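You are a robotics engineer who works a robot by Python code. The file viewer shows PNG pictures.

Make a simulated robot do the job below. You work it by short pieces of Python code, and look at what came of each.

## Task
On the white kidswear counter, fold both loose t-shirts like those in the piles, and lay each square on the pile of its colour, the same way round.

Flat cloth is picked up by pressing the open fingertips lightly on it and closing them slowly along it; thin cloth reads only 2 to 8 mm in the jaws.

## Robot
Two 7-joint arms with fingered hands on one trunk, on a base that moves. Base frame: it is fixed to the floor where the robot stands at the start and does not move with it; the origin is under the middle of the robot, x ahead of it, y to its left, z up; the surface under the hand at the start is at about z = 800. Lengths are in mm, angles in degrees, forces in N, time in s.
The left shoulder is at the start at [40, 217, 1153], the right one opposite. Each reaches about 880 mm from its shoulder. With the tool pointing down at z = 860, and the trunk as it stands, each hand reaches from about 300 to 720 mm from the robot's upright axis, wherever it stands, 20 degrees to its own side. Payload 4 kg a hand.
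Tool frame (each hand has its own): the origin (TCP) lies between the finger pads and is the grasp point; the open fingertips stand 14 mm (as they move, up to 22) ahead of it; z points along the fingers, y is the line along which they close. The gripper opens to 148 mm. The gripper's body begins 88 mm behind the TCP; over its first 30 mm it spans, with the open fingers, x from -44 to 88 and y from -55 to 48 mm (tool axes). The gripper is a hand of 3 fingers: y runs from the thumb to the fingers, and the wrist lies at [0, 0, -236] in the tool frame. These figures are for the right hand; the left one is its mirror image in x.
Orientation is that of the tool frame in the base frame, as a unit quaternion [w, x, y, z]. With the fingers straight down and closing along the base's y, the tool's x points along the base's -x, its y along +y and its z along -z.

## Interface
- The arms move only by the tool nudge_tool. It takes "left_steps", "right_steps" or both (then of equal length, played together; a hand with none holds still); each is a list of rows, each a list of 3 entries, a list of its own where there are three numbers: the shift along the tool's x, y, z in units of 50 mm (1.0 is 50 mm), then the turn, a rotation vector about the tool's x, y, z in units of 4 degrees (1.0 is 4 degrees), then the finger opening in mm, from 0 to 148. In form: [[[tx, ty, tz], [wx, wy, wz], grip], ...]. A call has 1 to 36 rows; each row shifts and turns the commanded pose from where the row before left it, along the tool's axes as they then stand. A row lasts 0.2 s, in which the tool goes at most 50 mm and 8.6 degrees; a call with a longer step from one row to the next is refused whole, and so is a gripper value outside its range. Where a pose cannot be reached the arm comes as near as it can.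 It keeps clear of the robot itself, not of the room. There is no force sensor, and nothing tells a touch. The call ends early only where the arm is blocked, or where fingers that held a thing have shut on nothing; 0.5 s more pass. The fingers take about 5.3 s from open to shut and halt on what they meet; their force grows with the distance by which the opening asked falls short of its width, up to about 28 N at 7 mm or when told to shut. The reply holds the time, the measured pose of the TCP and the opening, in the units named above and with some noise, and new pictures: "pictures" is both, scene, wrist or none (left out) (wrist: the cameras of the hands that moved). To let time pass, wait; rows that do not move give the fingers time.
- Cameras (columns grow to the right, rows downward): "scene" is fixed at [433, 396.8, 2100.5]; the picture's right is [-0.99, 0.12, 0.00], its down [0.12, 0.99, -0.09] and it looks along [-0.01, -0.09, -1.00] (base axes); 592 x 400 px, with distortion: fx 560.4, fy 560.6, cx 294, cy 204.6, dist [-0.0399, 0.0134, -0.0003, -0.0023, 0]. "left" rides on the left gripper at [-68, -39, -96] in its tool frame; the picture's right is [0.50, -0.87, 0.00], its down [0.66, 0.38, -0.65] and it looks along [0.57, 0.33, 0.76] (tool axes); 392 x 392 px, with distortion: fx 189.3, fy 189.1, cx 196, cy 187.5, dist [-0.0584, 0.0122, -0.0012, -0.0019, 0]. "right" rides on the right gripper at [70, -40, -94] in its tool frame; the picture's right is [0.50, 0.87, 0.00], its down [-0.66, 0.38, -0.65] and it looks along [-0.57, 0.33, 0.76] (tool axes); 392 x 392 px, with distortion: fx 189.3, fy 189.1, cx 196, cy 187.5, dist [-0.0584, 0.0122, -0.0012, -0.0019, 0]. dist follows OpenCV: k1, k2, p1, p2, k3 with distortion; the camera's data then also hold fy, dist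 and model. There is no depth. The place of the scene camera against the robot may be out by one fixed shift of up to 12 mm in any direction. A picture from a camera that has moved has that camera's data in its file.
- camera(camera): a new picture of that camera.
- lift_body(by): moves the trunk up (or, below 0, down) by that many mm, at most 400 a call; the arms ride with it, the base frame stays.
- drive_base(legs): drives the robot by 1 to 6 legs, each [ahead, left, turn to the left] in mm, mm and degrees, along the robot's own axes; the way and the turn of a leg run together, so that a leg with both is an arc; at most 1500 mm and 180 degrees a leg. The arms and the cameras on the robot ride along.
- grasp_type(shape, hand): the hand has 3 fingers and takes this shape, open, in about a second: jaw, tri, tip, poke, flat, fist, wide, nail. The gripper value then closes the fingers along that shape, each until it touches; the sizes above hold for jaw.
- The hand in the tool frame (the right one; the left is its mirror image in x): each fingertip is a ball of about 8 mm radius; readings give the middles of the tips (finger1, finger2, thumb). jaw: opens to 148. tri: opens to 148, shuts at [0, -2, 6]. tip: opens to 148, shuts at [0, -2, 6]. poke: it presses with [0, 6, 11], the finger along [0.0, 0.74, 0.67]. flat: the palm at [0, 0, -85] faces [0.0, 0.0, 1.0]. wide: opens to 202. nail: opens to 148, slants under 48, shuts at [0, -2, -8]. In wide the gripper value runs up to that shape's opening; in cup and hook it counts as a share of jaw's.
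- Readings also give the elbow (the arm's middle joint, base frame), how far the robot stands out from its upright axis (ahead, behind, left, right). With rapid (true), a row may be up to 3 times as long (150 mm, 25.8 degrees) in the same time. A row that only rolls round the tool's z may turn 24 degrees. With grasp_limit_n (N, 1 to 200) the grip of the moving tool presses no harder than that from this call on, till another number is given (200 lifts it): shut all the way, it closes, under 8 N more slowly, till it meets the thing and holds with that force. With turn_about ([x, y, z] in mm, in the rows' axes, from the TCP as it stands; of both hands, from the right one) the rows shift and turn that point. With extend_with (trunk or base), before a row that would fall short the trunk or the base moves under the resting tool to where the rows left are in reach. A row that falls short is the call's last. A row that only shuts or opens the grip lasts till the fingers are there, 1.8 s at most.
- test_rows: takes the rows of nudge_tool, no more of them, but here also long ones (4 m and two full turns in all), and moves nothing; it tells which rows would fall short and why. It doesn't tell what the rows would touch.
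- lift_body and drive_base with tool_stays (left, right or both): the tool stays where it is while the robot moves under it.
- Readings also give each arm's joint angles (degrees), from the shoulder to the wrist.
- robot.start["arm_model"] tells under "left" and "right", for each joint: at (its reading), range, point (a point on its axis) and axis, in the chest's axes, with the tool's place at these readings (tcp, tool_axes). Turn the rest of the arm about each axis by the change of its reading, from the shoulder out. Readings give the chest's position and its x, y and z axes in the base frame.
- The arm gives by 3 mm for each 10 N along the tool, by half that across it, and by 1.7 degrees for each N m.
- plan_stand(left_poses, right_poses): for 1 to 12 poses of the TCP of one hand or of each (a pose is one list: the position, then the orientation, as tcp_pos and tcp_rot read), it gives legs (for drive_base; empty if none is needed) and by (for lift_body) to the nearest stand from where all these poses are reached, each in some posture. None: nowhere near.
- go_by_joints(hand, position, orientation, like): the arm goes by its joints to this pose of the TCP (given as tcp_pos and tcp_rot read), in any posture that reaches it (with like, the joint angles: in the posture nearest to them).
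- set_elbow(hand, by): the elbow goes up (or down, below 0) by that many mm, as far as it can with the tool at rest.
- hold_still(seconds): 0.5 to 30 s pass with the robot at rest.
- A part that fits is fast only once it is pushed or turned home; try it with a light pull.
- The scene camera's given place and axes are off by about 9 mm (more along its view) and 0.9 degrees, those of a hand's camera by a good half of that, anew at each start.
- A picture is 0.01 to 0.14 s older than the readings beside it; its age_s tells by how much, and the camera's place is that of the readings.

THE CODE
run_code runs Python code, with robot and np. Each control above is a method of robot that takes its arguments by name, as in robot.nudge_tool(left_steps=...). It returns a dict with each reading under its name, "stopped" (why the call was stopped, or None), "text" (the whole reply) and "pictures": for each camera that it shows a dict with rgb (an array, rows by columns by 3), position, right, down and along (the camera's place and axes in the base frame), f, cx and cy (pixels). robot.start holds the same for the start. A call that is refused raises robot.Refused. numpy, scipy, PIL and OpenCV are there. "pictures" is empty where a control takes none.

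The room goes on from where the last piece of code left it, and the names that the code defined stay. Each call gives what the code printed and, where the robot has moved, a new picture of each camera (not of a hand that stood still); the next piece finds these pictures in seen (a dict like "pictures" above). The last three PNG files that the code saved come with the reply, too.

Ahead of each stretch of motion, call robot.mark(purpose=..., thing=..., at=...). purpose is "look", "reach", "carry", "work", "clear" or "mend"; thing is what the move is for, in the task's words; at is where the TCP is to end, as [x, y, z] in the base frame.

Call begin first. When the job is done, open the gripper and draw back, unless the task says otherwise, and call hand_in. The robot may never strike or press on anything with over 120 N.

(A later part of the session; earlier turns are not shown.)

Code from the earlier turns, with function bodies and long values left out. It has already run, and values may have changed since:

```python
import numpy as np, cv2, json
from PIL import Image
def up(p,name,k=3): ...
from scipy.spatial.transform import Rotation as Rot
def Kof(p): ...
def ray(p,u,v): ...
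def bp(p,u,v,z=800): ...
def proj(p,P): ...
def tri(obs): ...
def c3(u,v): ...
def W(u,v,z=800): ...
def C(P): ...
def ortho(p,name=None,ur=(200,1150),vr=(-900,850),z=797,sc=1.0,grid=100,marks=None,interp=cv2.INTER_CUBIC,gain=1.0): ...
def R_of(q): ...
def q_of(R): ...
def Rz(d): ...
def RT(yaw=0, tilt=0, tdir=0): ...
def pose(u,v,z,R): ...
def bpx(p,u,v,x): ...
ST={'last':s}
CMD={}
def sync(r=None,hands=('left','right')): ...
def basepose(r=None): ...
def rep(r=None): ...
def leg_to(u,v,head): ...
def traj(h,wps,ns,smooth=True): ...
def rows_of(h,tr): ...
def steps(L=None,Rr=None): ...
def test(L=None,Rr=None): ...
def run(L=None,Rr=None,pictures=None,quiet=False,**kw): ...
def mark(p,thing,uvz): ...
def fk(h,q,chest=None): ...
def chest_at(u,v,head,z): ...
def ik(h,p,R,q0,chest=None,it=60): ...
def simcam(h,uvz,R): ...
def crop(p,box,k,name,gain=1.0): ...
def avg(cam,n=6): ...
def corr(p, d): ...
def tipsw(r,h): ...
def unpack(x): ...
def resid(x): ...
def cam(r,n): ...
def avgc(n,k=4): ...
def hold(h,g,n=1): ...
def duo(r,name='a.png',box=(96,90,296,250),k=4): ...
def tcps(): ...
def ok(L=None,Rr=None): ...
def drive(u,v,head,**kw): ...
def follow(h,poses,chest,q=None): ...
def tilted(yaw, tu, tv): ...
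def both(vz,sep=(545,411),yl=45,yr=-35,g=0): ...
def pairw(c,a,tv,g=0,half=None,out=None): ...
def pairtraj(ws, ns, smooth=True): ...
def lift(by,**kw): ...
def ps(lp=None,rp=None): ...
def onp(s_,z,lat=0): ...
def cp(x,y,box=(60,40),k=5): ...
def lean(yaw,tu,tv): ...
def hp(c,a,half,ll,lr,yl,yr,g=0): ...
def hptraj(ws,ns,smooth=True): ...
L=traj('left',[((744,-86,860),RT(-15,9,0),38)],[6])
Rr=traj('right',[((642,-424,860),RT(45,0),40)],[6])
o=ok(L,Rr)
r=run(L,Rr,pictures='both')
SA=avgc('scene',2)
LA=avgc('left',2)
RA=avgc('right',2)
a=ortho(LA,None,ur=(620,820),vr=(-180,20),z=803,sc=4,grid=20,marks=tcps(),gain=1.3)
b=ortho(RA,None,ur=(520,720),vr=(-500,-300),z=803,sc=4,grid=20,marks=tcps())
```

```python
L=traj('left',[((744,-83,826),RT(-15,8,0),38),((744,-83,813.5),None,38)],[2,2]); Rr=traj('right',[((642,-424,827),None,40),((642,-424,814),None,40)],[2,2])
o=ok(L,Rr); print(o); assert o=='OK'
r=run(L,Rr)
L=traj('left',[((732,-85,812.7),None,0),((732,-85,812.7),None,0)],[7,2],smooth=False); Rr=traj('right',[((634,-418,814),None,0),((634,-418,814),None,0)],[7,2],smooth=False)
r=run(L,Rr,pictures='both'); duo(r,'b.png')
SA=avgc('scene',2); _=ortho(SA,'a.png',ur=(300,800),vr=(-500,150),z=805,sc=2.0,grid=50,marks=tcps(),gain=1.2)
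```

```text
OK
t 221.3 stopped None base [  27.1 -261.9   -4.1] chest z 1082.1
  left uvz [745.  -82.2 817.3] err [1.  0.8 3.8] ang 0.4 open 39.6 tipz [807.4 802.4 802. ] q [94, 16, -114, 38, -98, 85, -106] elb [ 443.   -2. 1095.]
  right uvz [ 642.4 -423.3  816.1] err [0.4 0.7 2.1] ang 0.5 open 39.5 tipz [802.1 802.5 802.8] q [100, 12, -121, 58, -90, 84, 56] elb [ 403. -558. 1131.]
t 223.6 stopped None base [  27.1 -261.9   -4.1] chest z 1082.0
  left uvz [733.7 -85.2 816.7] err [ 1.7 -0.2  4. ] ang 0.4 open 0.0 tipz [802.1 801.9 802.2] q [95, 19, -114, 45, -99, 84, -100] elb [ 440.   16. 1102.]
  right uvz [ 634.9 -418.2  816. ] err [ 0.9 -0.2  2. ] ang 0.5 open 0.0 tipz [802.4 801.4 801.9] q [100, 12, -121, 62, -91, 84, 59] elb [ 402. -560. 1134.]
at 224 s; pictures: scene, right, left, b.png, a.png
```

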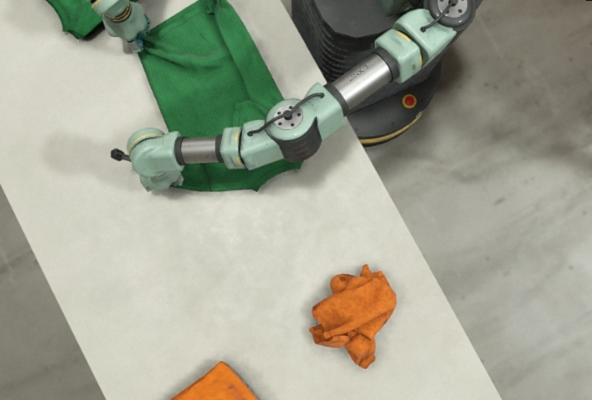

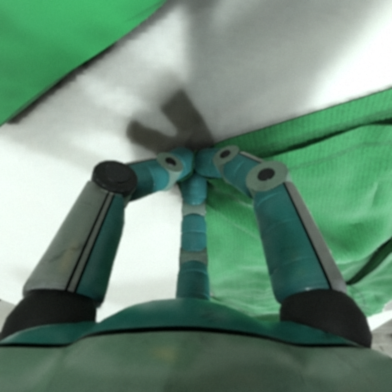

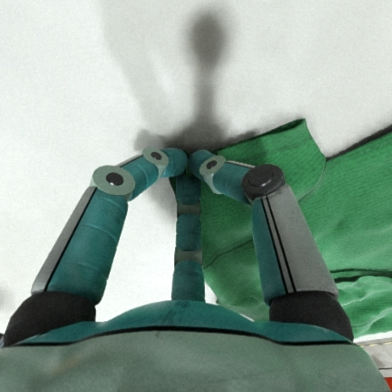

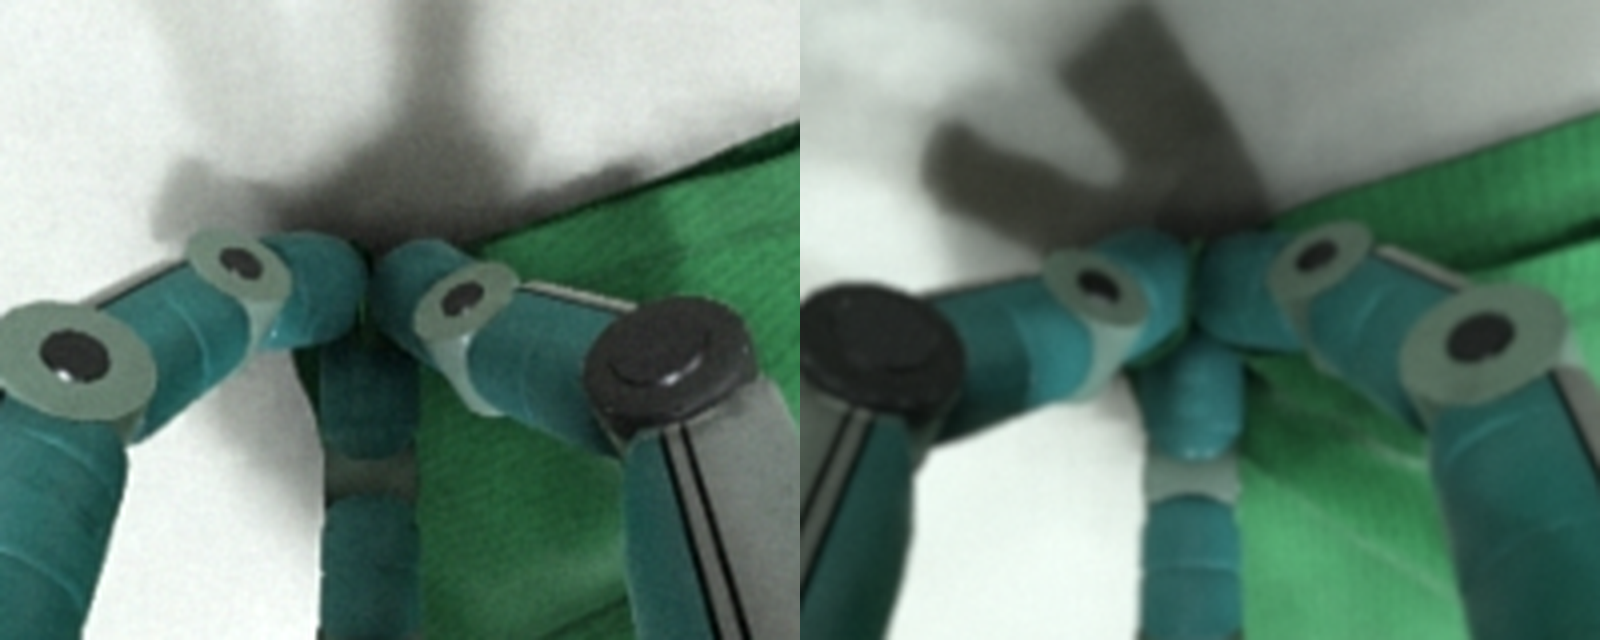

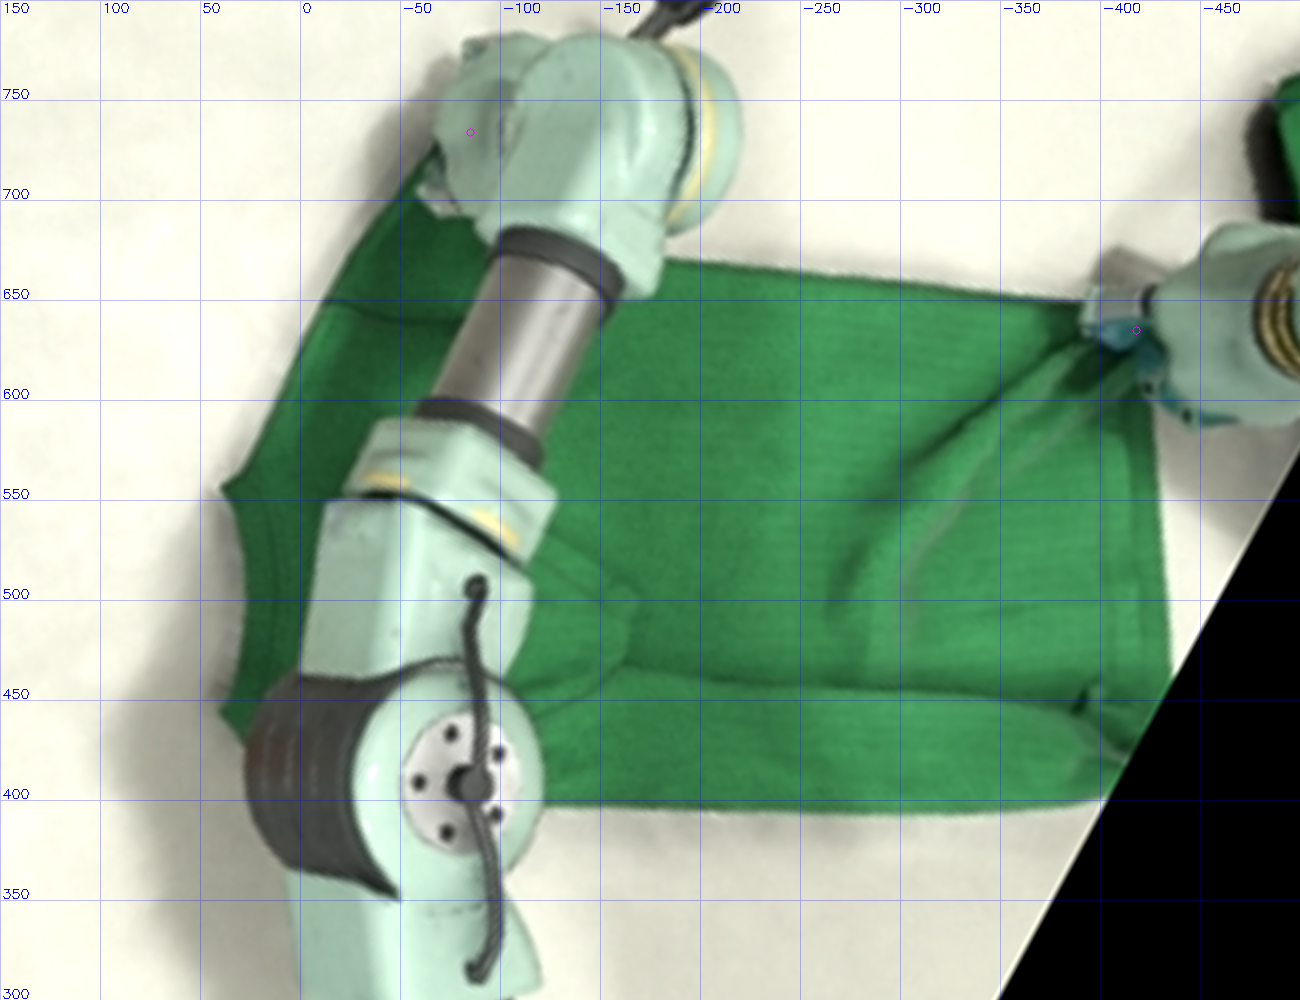

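```python
mark('work','green t-shirt, far side fold',(497,-85,836))
L=traj('left',[((724,-85,845),RT(-15,12,0),0),((685,-85,893),RT(-15,22,0),0),((608,-85,918),RT(-15,32,0),0),((540,-85,888),RT(-15,33,0),0),((503,-85,846),RT(-15,31,0),0)],[2,3,3,3,3])
Rr=traj('right',[((632,-416,828),RT(45,8,0),0),((620,-416,843),RT(45,20,0),0),((592,-416,853),RT(45,32,0),0),((565,-416,848),RT(45,37,0),0),((550,-416,838),RT(45,38,0),0)],[2,3,3,3,3])
o=ok(L,Rr); print(o); assert o=='OK'
r=run(L,Rr,pictures='both')
SA=avgc('scene',2); _=ortho(SA,'a.png',ur=(300,700),vr=(-500,150),z=806,sc=2.2,grid=50,marks=tcps(),gain=1.2)
```

```text
OK
t 227.1 stopped None base [  27.1 -261.9   -4.1] chest z 1081.2
  left uvz [503.4 -84.3 845.5] err [ 0.4  0.7 -0.5] ang 0.3 open 0.0 tipz [835.4 829.7 831. ] q [110, 45, -123, 137, -152, 86, -25] elb [ 362.  171. 1160.]
  right uvz [ 549.9 -415.8  837.3] err [-0.1  0.2 -0.7] ang 0.1 open 0.0 tipz [820.  825.4 827.2] q [110, 26, -128, 124, -155, 74, 135] elb [ 360. -646. 1179.]
at 227 s; pictures: scene, right, left, a.png
```

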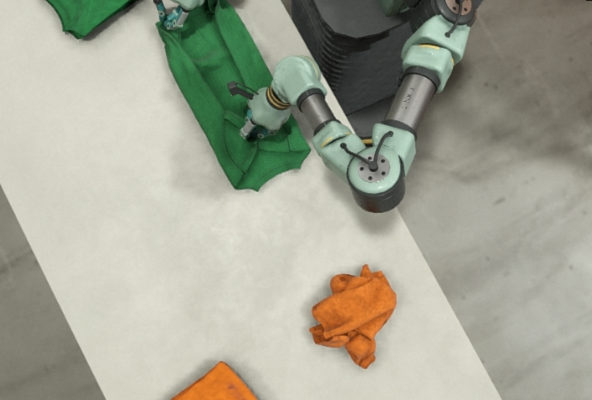

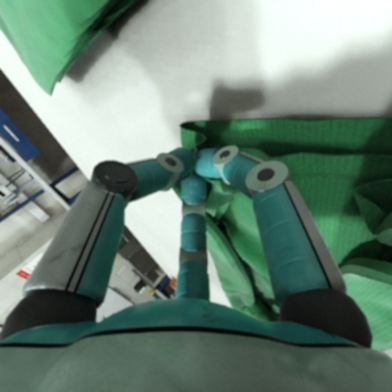

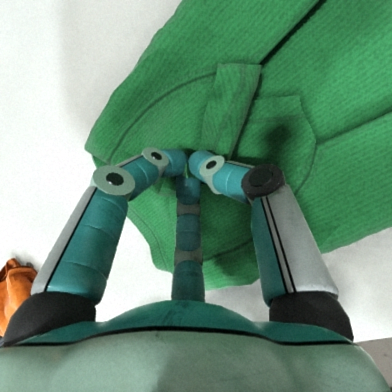

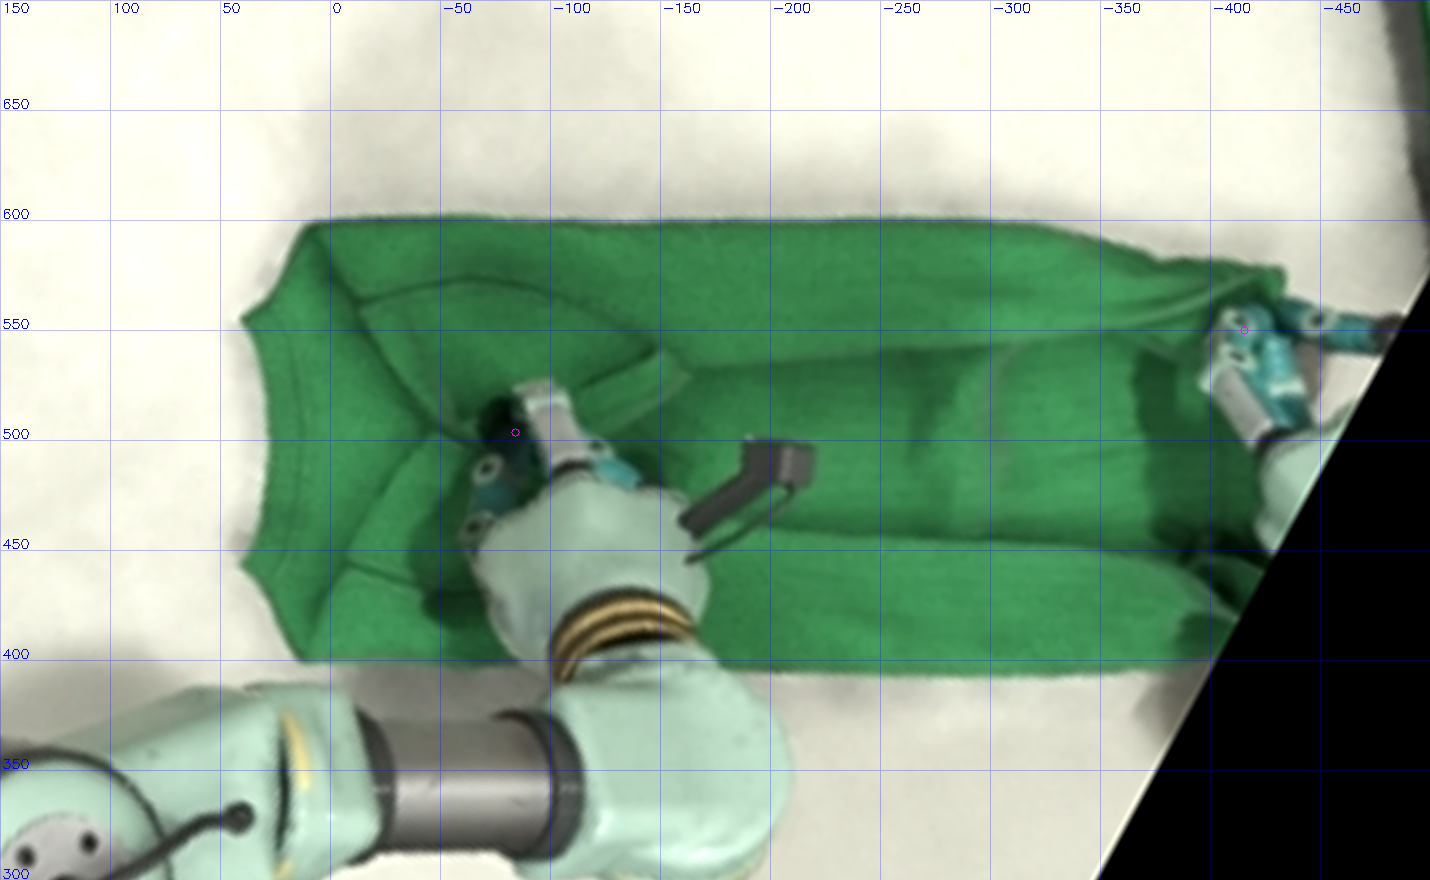

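```python
L=traj('left',[((478,-85,836),RT(-15,27,0),0),((473,-85,836),RT(-15,26,0),36),((443,-85,843),RT(-12,18,0),40),((430,-70,900),RT(0,5,0),40)],[3,5,3,3])
Rr=traj('right',[((535,-417,831),RT(45,36,0),0),((530,-418,832),RT(45,33,0),36),((500,-420,837),RT(38,25,0),40),((470,-400,900),RT(30,8,0),40)],[3,5,3,3])
o=ok(L,Rr); print(o); assert o=='OK'
mark('clear','green t-shirt, far flap',(430,-70,900))
r=run(L,Rr,pictures='both')
SA=avgc('scene',2); _=ortho(SA,'a.png',ur=(300,700),vr=(-500,150),z=806,sc=2.2,grid=50,marks=tcps(),gain=1.2)
RA=avgc('right',2); up(RA,'b.png',3)
```

```text
OK
t 230.5 stopped None base [  27.  -261.8   -4.1] chest z 1081.5
  left uvz [429.8 -68.9 899.6] err [-0.2  1.1 -0.4] ang 0.3 open 40.6 tipz [887.7 884.  885.4] q [118, 50, -114, 131, -110, 91, -35] elb [ 330.  195. 1192.]
  right uvz [ 469.8 -400.1  899. ] err [-0.2 -0.1 -1. ] ang 0.1 open 40.8 tipz [880.6 887.4 886.9] q [118, 27, -117, 116, -103, 78, 117] elb [ 340. -646. 1230.]
at 231 s; pictures: scene, right, left, a.png, b.png
```

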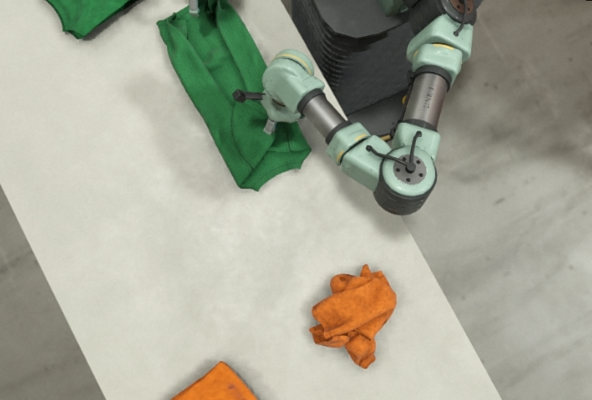

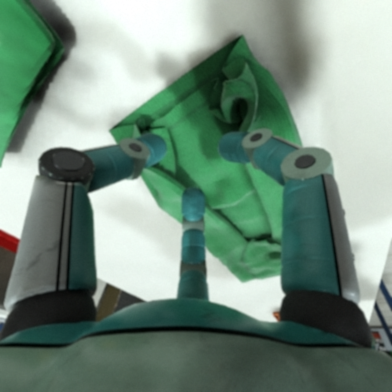

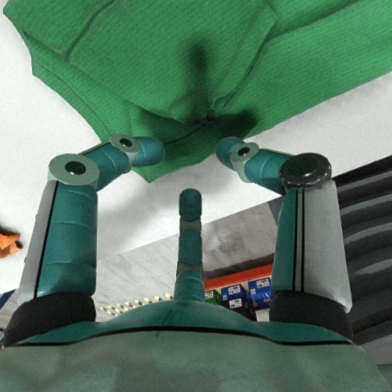

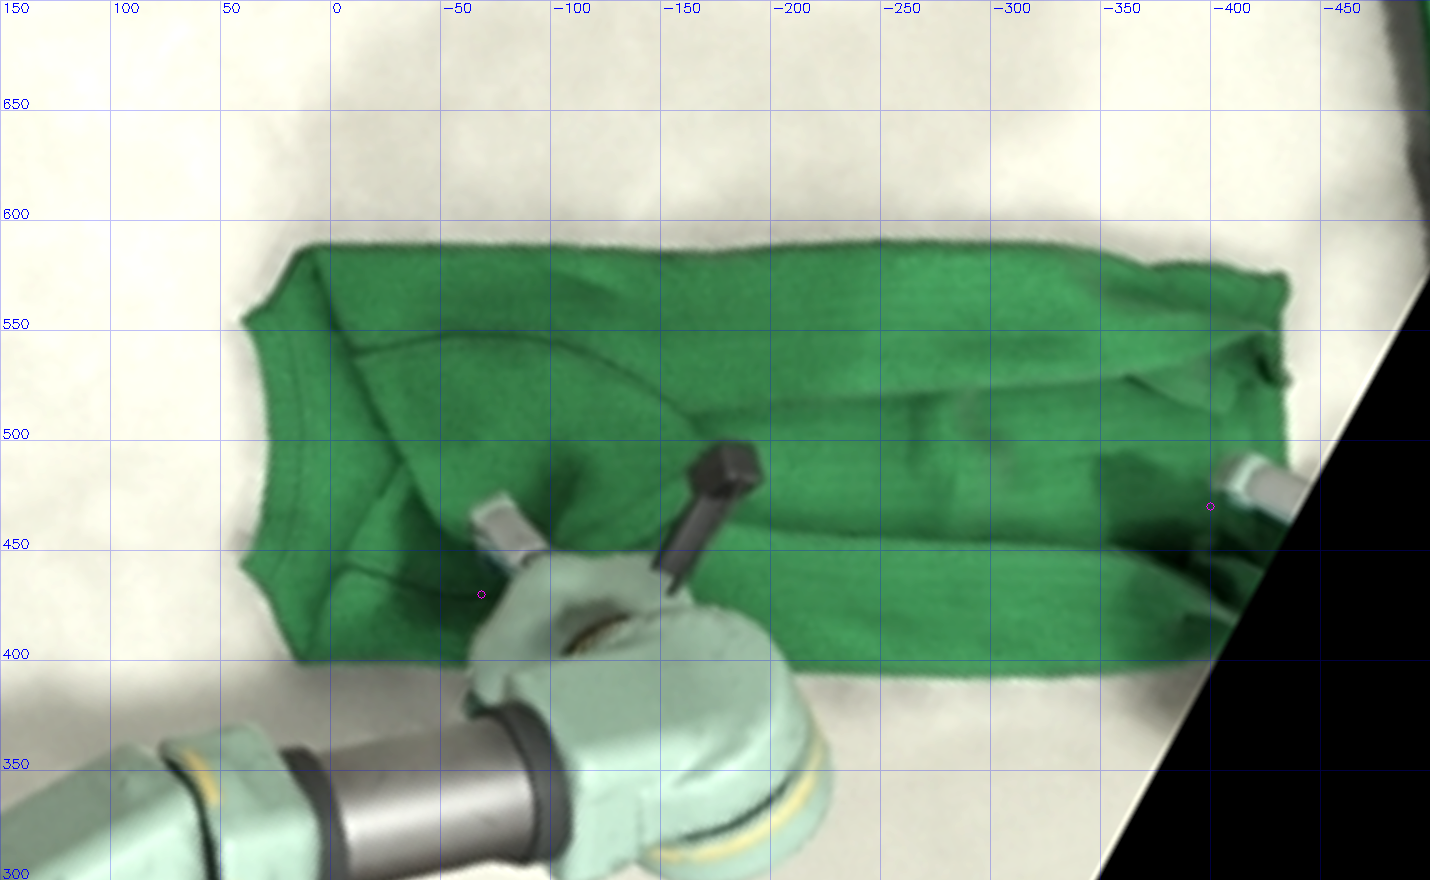

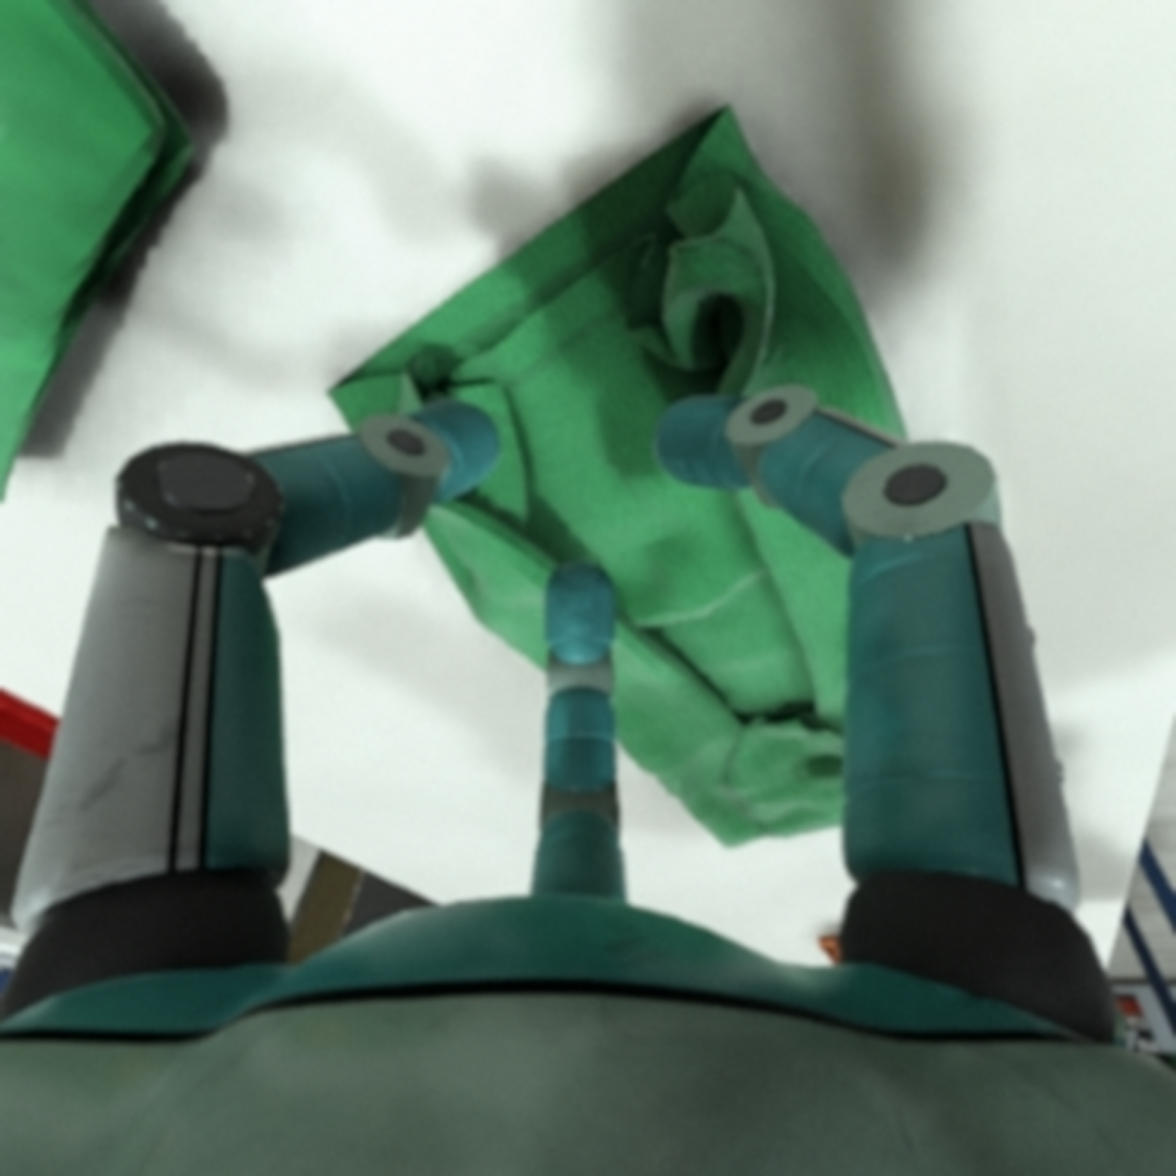

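```python
p=avgc('scene')
ortho(p,'a.png',ur=(250,800),vr=(-550,600),z=803,sc=1.2,grid=50)
```

```text
at 231 s; pictures: a.png
```

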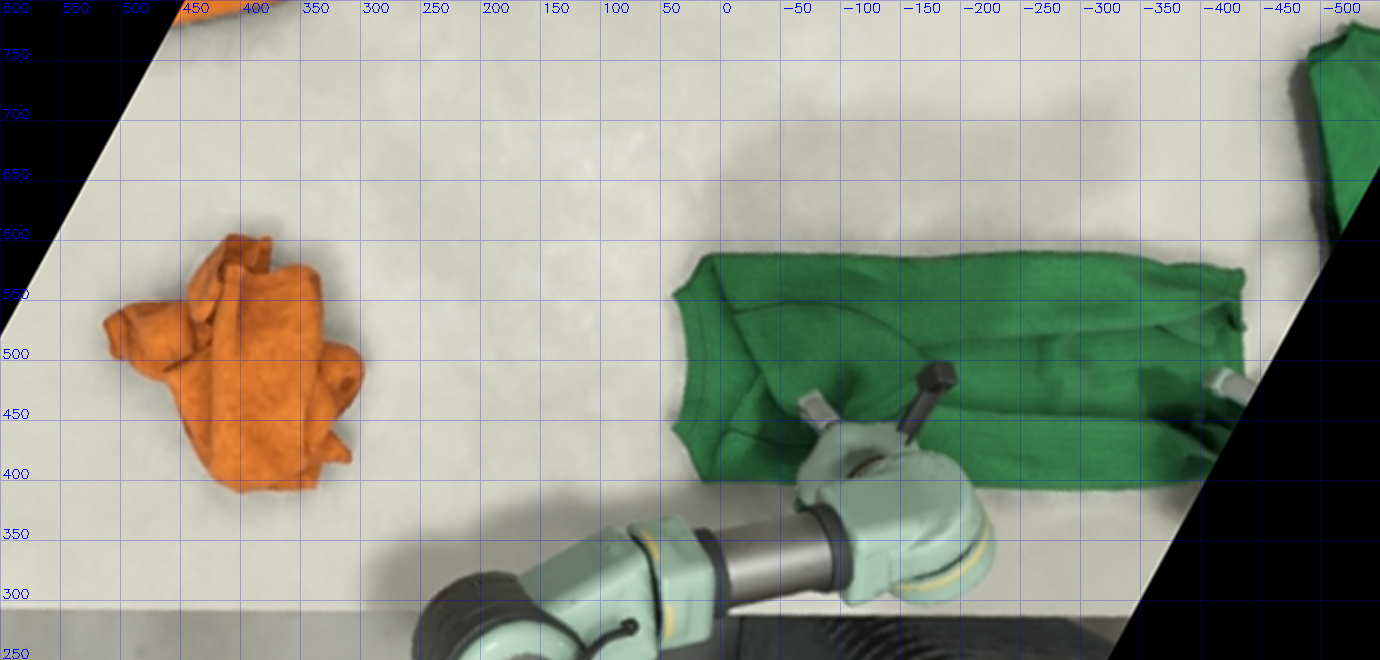

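```python
def chk(base,z,lp,rp):
    ch=chest_at(*base,z); out=[]
    for h,P in (('left',lp),('right',rp)):
        q,w=follow(h,[(W(*p),R) for p,R in P],ch); out.append((np.round(q).astype(int).tolist(),round(w,1)))
    return out
for base in [(30,-20,-22),(30,40,-30),(30,-110,-8)]:
    print(base)
    print(' start',chk(base,1081,[((575,0,814),RT(2))],[((412,0,814),RT(-3))]))
    print(' apex',chk(base,1081,[((575,-210,1005),RT(2))],[((412,-210,1005),RT(-3))]))
for base in [(30,-200,-30),(30,-230,-28)]:
    print(base)
    print(' apex',chk(base,1081,[((575,-210,1005),RT(2))],[((412,-210,1005),RT(-3))]))
    print(' end',chk(base,1081,[((575,-440,825),tilted(2,0,10))],[((412,-440,825),tilted(-3,0,10))]))
print([ (j['range']) for j in robot.start['arm_model']['right']['joints']] if 'joints' in robot.start['arm_model']['right'] else robot.start['arm_model']['right'].keys())
ortho(p,'a.png',ur=(360,630),vr=(-120,80),z=808,sc=4,grid=20,gain=1.5)
pr=avgc('right'); ortho(pr,'b.png',ur=(360,630),vr=(-520,-280),z=806,sc=4,grid=20,gain=1.3)
pl=avgc('left'); ortho(pl,'c.png',ur=(360,630),vr=(-120,80),z=808,sc=4,grid=20,gain=1.3)
```

```text
(30, -20, -22)
 start [([102, 40, -115, 101, -108, 85, -32], np.float64(0.0)), ([100, -14, -106, 94, -105, 84, 151], np.float64(0.1))]
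 apex [([116, 5, -111, 59, -93, 108, -51], np.float64(0.2)), ([126, 17, -108, 102, -85, 93, 120], np.float64(0.2))]
(30, 40, -30)
 start [([102, 43, -115, 103, -109, 85, -26], np.float64(0.0)), ([103, -14, -109, 94, -101, 80, 144], np.float64(0.0))]
 apex [([115, 6, -112, 54, -94, 109, -50], np.float64(0.0)), ([125, 14, -110, 95, -85, 94, 106], np.float64(0.0))]
(30, -110, -8)
 start [([102, 33, -115, 94, -105, 84, -47], np.float64(0.0)), ([86, -3, -100, 81, -103, 78, 117], np.float64(96.4))]
 apex [([116, 0, -109, 60, -92, 107, -59], np.float64(0.0)), ([126, 20, -106, 111, -86, 92, 139], np.float64(0.0))]
(30, -200, -30)
 apex [([126, 45, -115, 99, -99, 106, -43], np.float64(0.1)), ([124, -15, -97, 84, -83, 95, 128], np.float64(0.0))]
 end [([98, 2, -117, 53, -100, 101, -43], np.float64(0.0)), ([102, 18, -112, 101, -94, 74, 118], np.float64(0.0))]
(30, -230, -28)
 apex [([127, 46, -116, 100, -99, 107, -46], np.float64(0.0)), ([125, -17, -96, 82, -83, 95, 130], np.float64(0.0))]
 end [([99, 5, -117, 60, -101, 100, -40], np.float64(0.1)), ([102, 17, -112, 104, -96, 73, 124], np.float64(0.0))]
dict_keys(['at', 'range', 'point', 'axis', 'slides', 'tcp', 'tool_axes'])
at 231 s; pictures: a.png, b.png, c.png
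```

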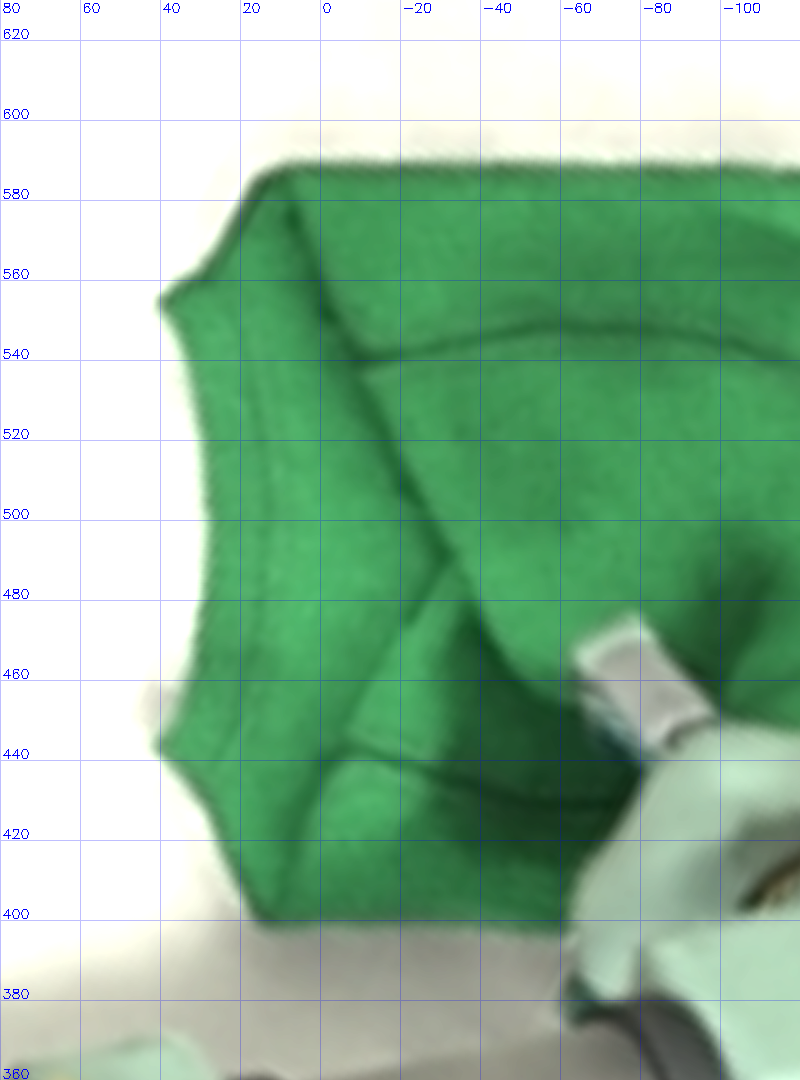

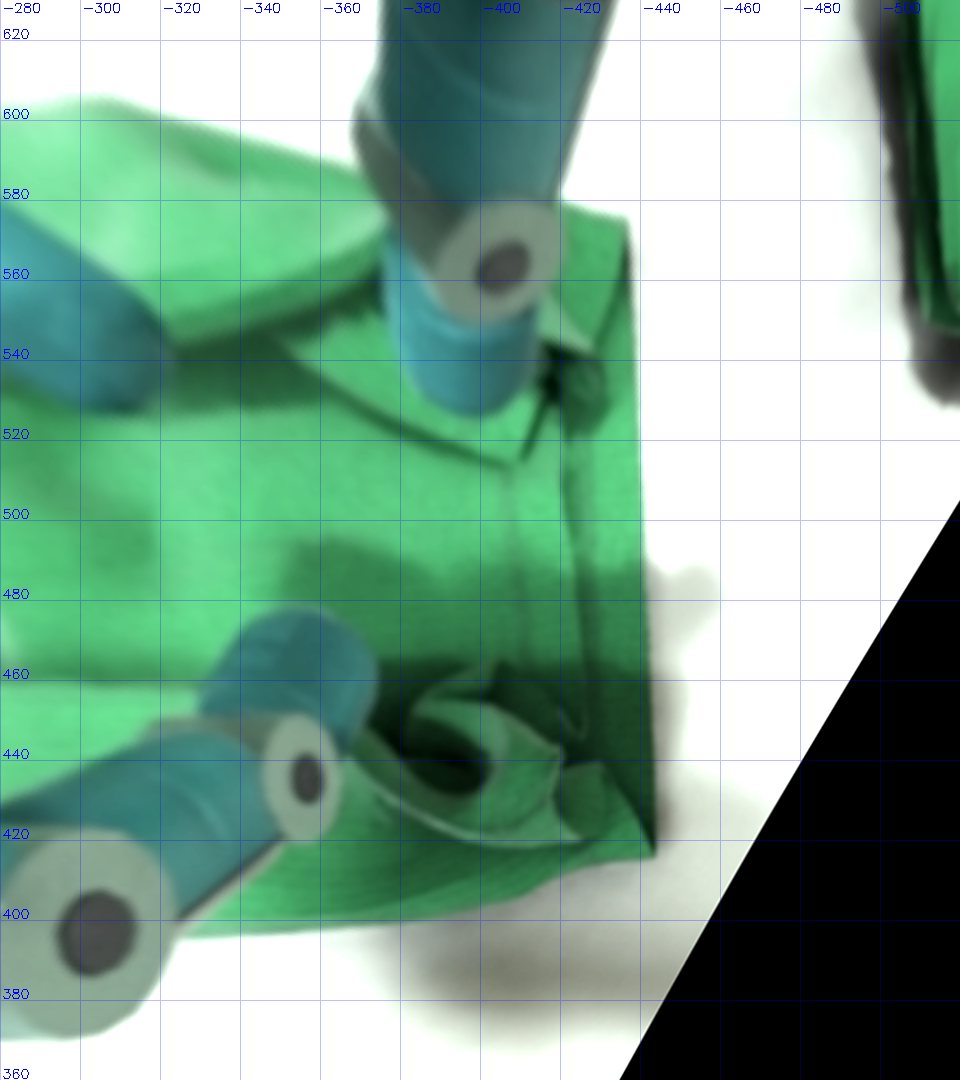

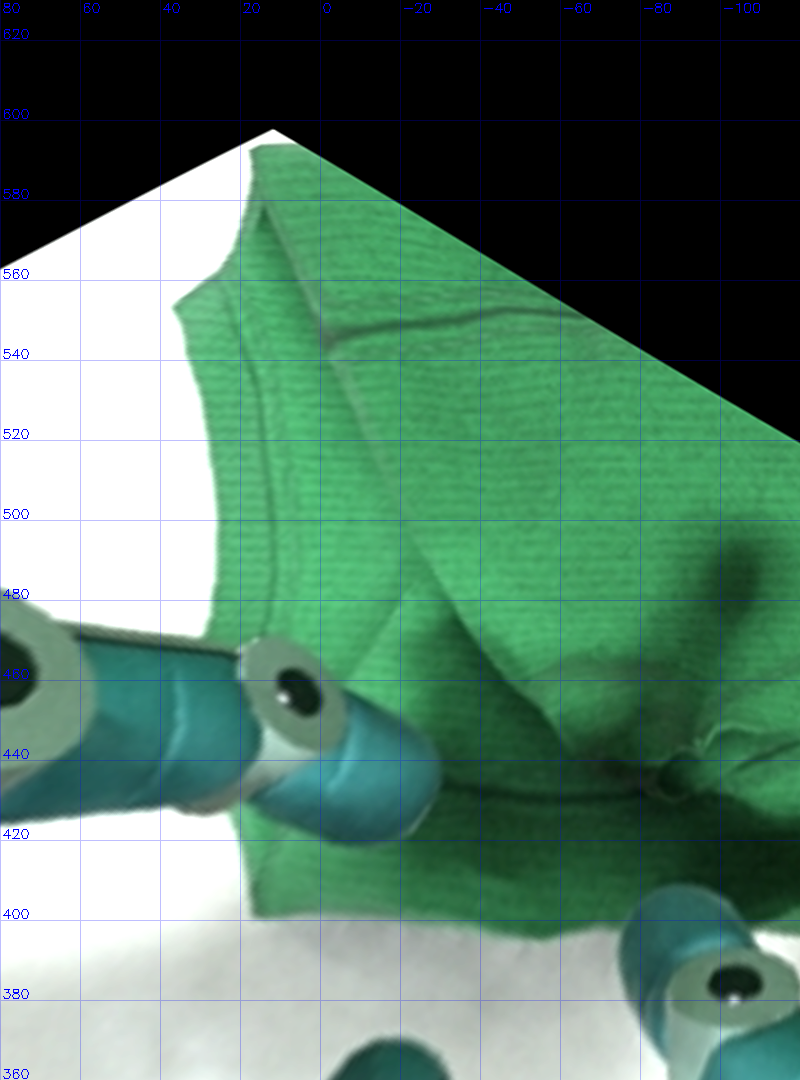

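```python
mark('reach','green t-shirt shoulders',(572,3,845))
r=drive(28,10,-26)
def dirv(a): return np.array([np.cos(np.radians(a)),np.sin(np.radians(a))])
RL=tilted(5,-3,0); RR=tilted(-5,3,0)
pl_=np.array([588,13])-17*dirv(35); pr_=np.array([400,13])-17*dirv(145)
print(pl_,pr_)
L=traj('left',[((*pl_,850),RL,38)],[8]); Rr=traj('right',[((*pr_,850),RR,38)],[8])
print(ok(L,Rr)); print(tcps())
```

```text
t 233.0 stopped None base [ 22.3  10.3 -25.8] chest z 1081.5
  left uvz [474.4  46.  899.5] err [0. 0. 0.] ang 0.0 open 40.6 tipz [887.7 883.9 885.4] q [118, 50, -114, 131, -110, 91, -35] elb [ 478.  328. 1192.]
  right uvz [ 390.3 -276.5  899.5] err [0. 0. 0.] ang 0.0 open 40.8 tipz [881.1 887.9 887.4] q [118, 27, -117, 116, -103, 79, 117] elb [ 180. -459. 1230.]
[574.07441525   3.24920058] [413.92558475   3.24920058]
OK
[array([474.3825139 ,  45.97880498, 899.5       ]), array([ 390.32838511, -276.48370979,  899.5       ])]
at 233 s; pictures: scene, right, left
```

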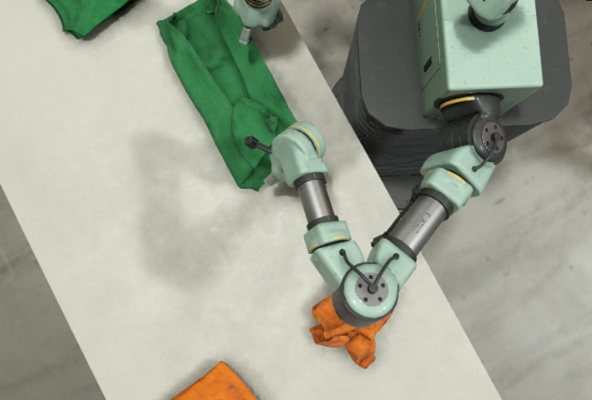

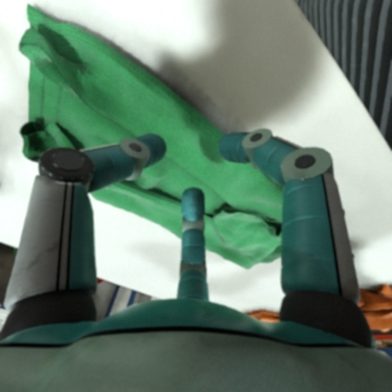

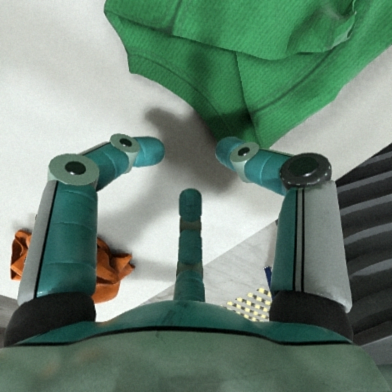

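```python
L=traj('left',[((*pl_,880),RL,38),((*pl_,842),RL,38)],[6,4]); Rr=traj('right',[((pr_[0],pr_[1]-15,875),RR,38),((*pr_,842),RR,38)],[7,3])
print(ok(L,Rr))
r=run(L,Rr,pictures='wrist')
def tipsuv(h,r=None):
    r=r or ST['last']; p=np.array(r[h+'_tcp_pos']); Rm=R_of(r[h+'_tcp_rot'])
    return [C(t) for t in np.array(r[h+'_fingertips'])@Rm.T+p]
a=ortho(cam(r,'left'),None,ur=(520,640),vr=(-60,70),z=806,sc=5,grid=20,marks=tipsuv('left'),gain=1.2)
b=ortho(cam(r,'right'),None,ur=(350,470),vr=(-60,70),z=806,sc=5,grid=20,marks=tipsuv('right'),gain=1.2)
Image.fromarray(np.hstack([a,b])).save('a.png')
```

```text
OK
Traceback (most recent call last):
  File "code83", line 3, in <module>
    r=run(L,Rr,pictures='wrist')
  File "code10", line 32, in run
    r=robot.nudge_tool(**k); ST['last']=r
Refused: row 1 steps farther than a row can; nothing moved
at 233 s; pictures: scene
```

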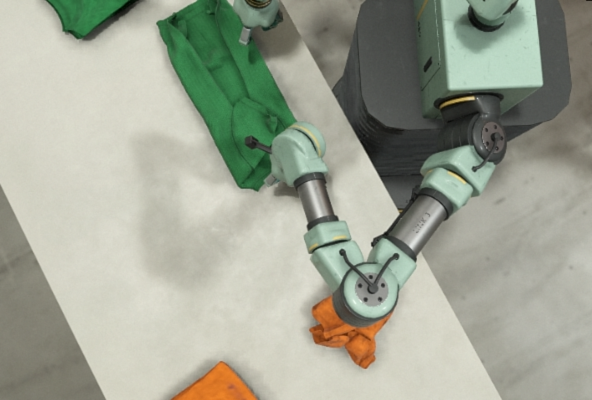

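```python
def maxstep(h,T):
    P=[CMD[h][0]]+[t[0] for t in T]; R=[CMD[h][1]]+[t[1] for t in T]
    return max(np.linalg.norm(P[i+1]-P[i]) for i in range(len(T))).round(1), max(np.degrees(np.linalg.norm(Rot.from_matrix(R[i].T@R[i+1]).as_rotvec())) for i in range(len(T))).round(1)
L=traj('left',[((*pl_,880),RL,38),((*pl_,842),RL,38)],[8,4]); Rr=traj('right',[((pr_[0],pr_[1]-15,875),RR,38),((*pr_,842),RR,38)],[9,3])
print(ok(L,Rr),maxstep('left',L),maxstep('right',Rr))
r=run(L,Rr,pictures='wrist')
def tipsuv(h,r=None):
    r=r or ST['last']; p=np.array(r[h+'_tcp_pos']); Rm=R_of(r[h+'_tcp_rot'])
    return [C(t) for t in np.array(r[h+'_fingertips'])@Rm.T+p]
a=ortho(cam(r,'left'),None,ur=(520,640),vr=(-60,70),z=806,sc=5,grid=20,marks=tipsuv('left'),gain=1.2)
b=ortho(cam(r,'right'),None,ur=(350,470),vr=(-60,70),z=806,sc=5,grid=20,marks=tipsuv('right'),gain=1.2)
Image.fromarray(np.hstack([a,b])).save('a.png')
```

```text
OK (np.float64(22.0), np.float64(3.5)) (np.float64(46.2), np.float64(1.6))
t 235.9 stopped None base [ 22.3  10.3 -25.8] chest z 1081.4
  left uvz [574.2   2.8 841.5] err [ 0.1 -0.5 -0.5] ang 0.3 open 36.8 tipz [825.6 828.5 826.9] q [105, 41, -114, 100, -104, 90, -32] elb [ 509.  263. 1149.]
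  right uvz [414.5   2.5 841.7] err [ 0.6 -0.7 -0.3] ang 0.3 open 38.0 tipz [826.5 828.8 828.2] q [107, -13, -107, 97, -102, 80, 152] elb [ 319. -247. 1176.]
at 236 s; pictures: scene, right, left, a.png
```

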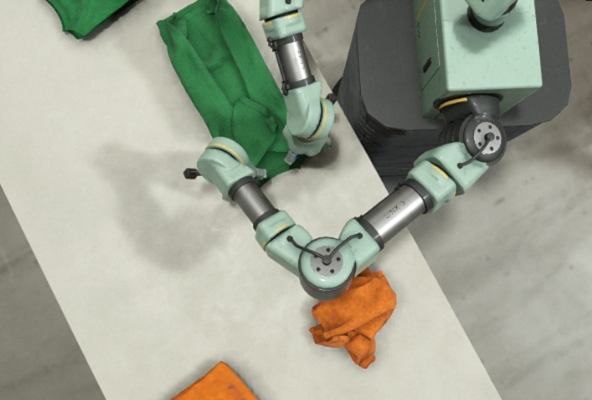

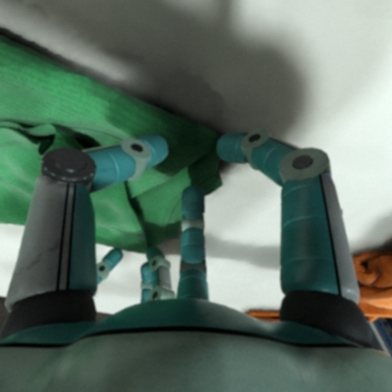

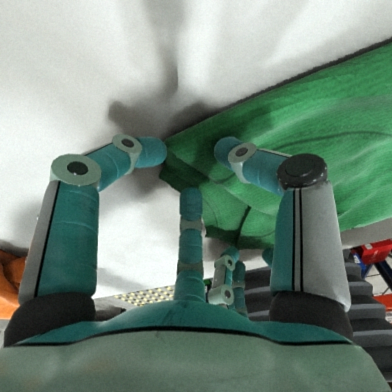

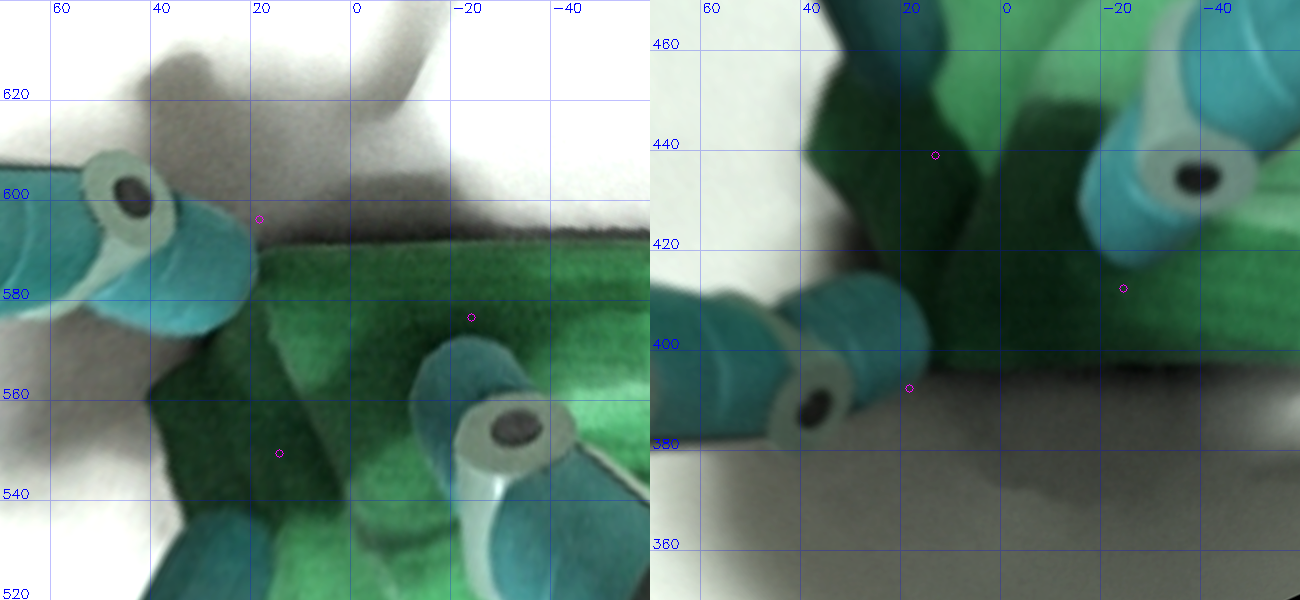

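```python
mark('reach','green t-shirt shoulders',(566,0,815))
def pinch(h,p0,p1,R,z,g0,n_down=3,n=8,z1=None):
    T=traj(h,[((*p0,z),R,g0)],[n_down])
    z1=z if z1 is None else z1
    for i in range(1,n+1):
        f=i/n; T.append((W(*(np.array(p0)*(1-f)+np.array(p1)*f),z*(1-f)+z1*f),R,float(g0*(1-f)) if i<n else 0.))
    return T
L=pinch('left',(577,7),(566,1),RL,815,38); Rr=pinch('right',(410,4),(421,-2),RR,815,38)
L+=[L[-1]]*2; Rr+=[Rr[-1]]*2
r=run(L,Rr)
mark('work','green t-shirt',(566,-10,850))
L=traj('left',[((566,-8,850),RL,0)],[4]); Rr=traj('right',[((421,-10,850),RR,0)],[4])
r=run(L,Rr,pictures='both')
duo(r)
```

```text
t 238.6 stopped None base [ 22.3  10.3 -25.8] chest z 1081.4
  left uvz [566.3   1.  815.2] err [0.3 0.  0.2] ang 0.2 open 18.9 tipz [806.3 805.8 804.8] q [102, 41, -114, 101, -106, 87, -28] elb [ 512.  261. 1133.]
  right uvz [421.   -2.7 815.2] err [ 0.  -0.7  0.2] ang 0.3 open 19.8 tipz [806.5 807.4 805. ] q [104, -13, -109, 96, -104, 78, 152] elb [ 324. -248. 1157.]
t 239.9 stopped None base [ 22.3  10.3 -25.8] chest z 1081.4
  left uvz [565.9  -8.3 849.8] err [-0.1 -0.3 -0.2] ang 0.3 open 18.7 tipz [840.9 840.4 838.5] q [106, 40, -113, 100, -104, 91, -30] elb [ 509.  256. 1153.]
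  right uvz [420.5 -10.6 849.1] err [-0.5 -0.6 -0.9] ang 0.2 open 19.8 tipz [840.4 841.3 838.9] q [108, -11, -107, 97, -101, 81, 150] elb [ 317. -258. 1180.]
at 240 s; pictures: scene, right, left, a.png
```

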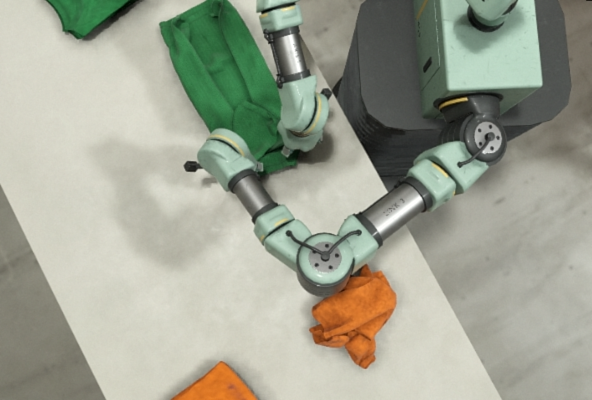

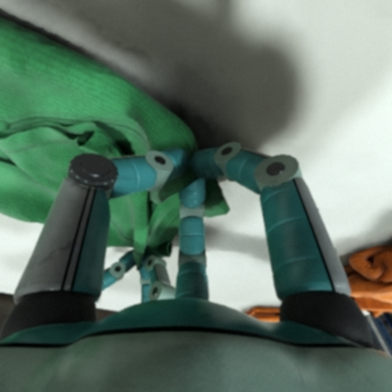

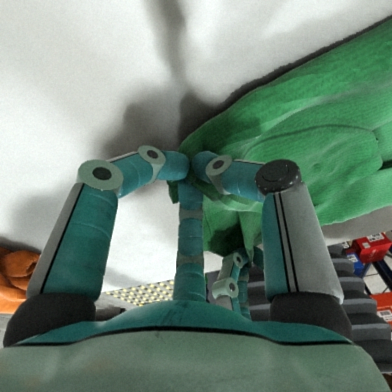

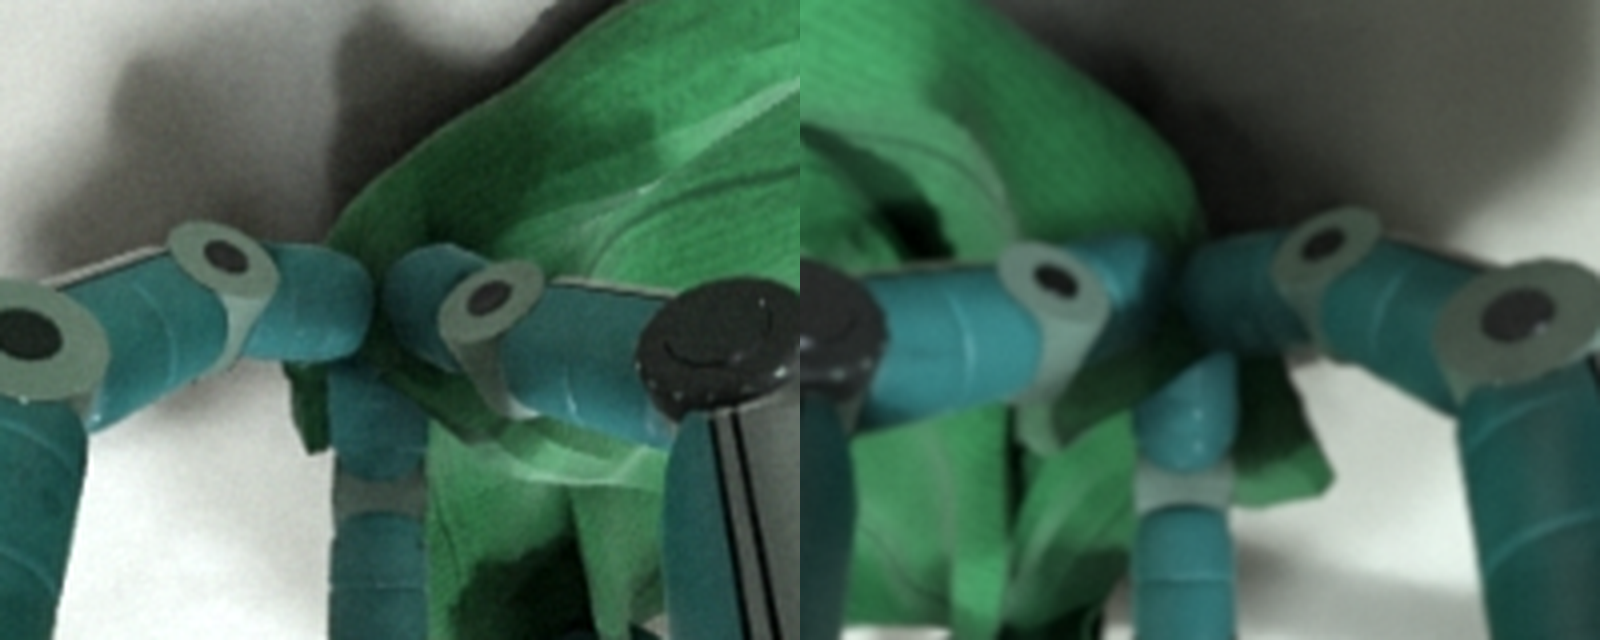

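```python
p=avgc('scene')
ortho(p,'a.png',ur=(330,680),vr=(-500,100),z=806,sc=2.2,grid=50,marks=tcps(),gain=1.3)
up(avgc('left'),'b.png',3); up(avgc('right'),'c.png',3)
```

```text
at 240 s; pictures: a.png, b.png, c.png
```

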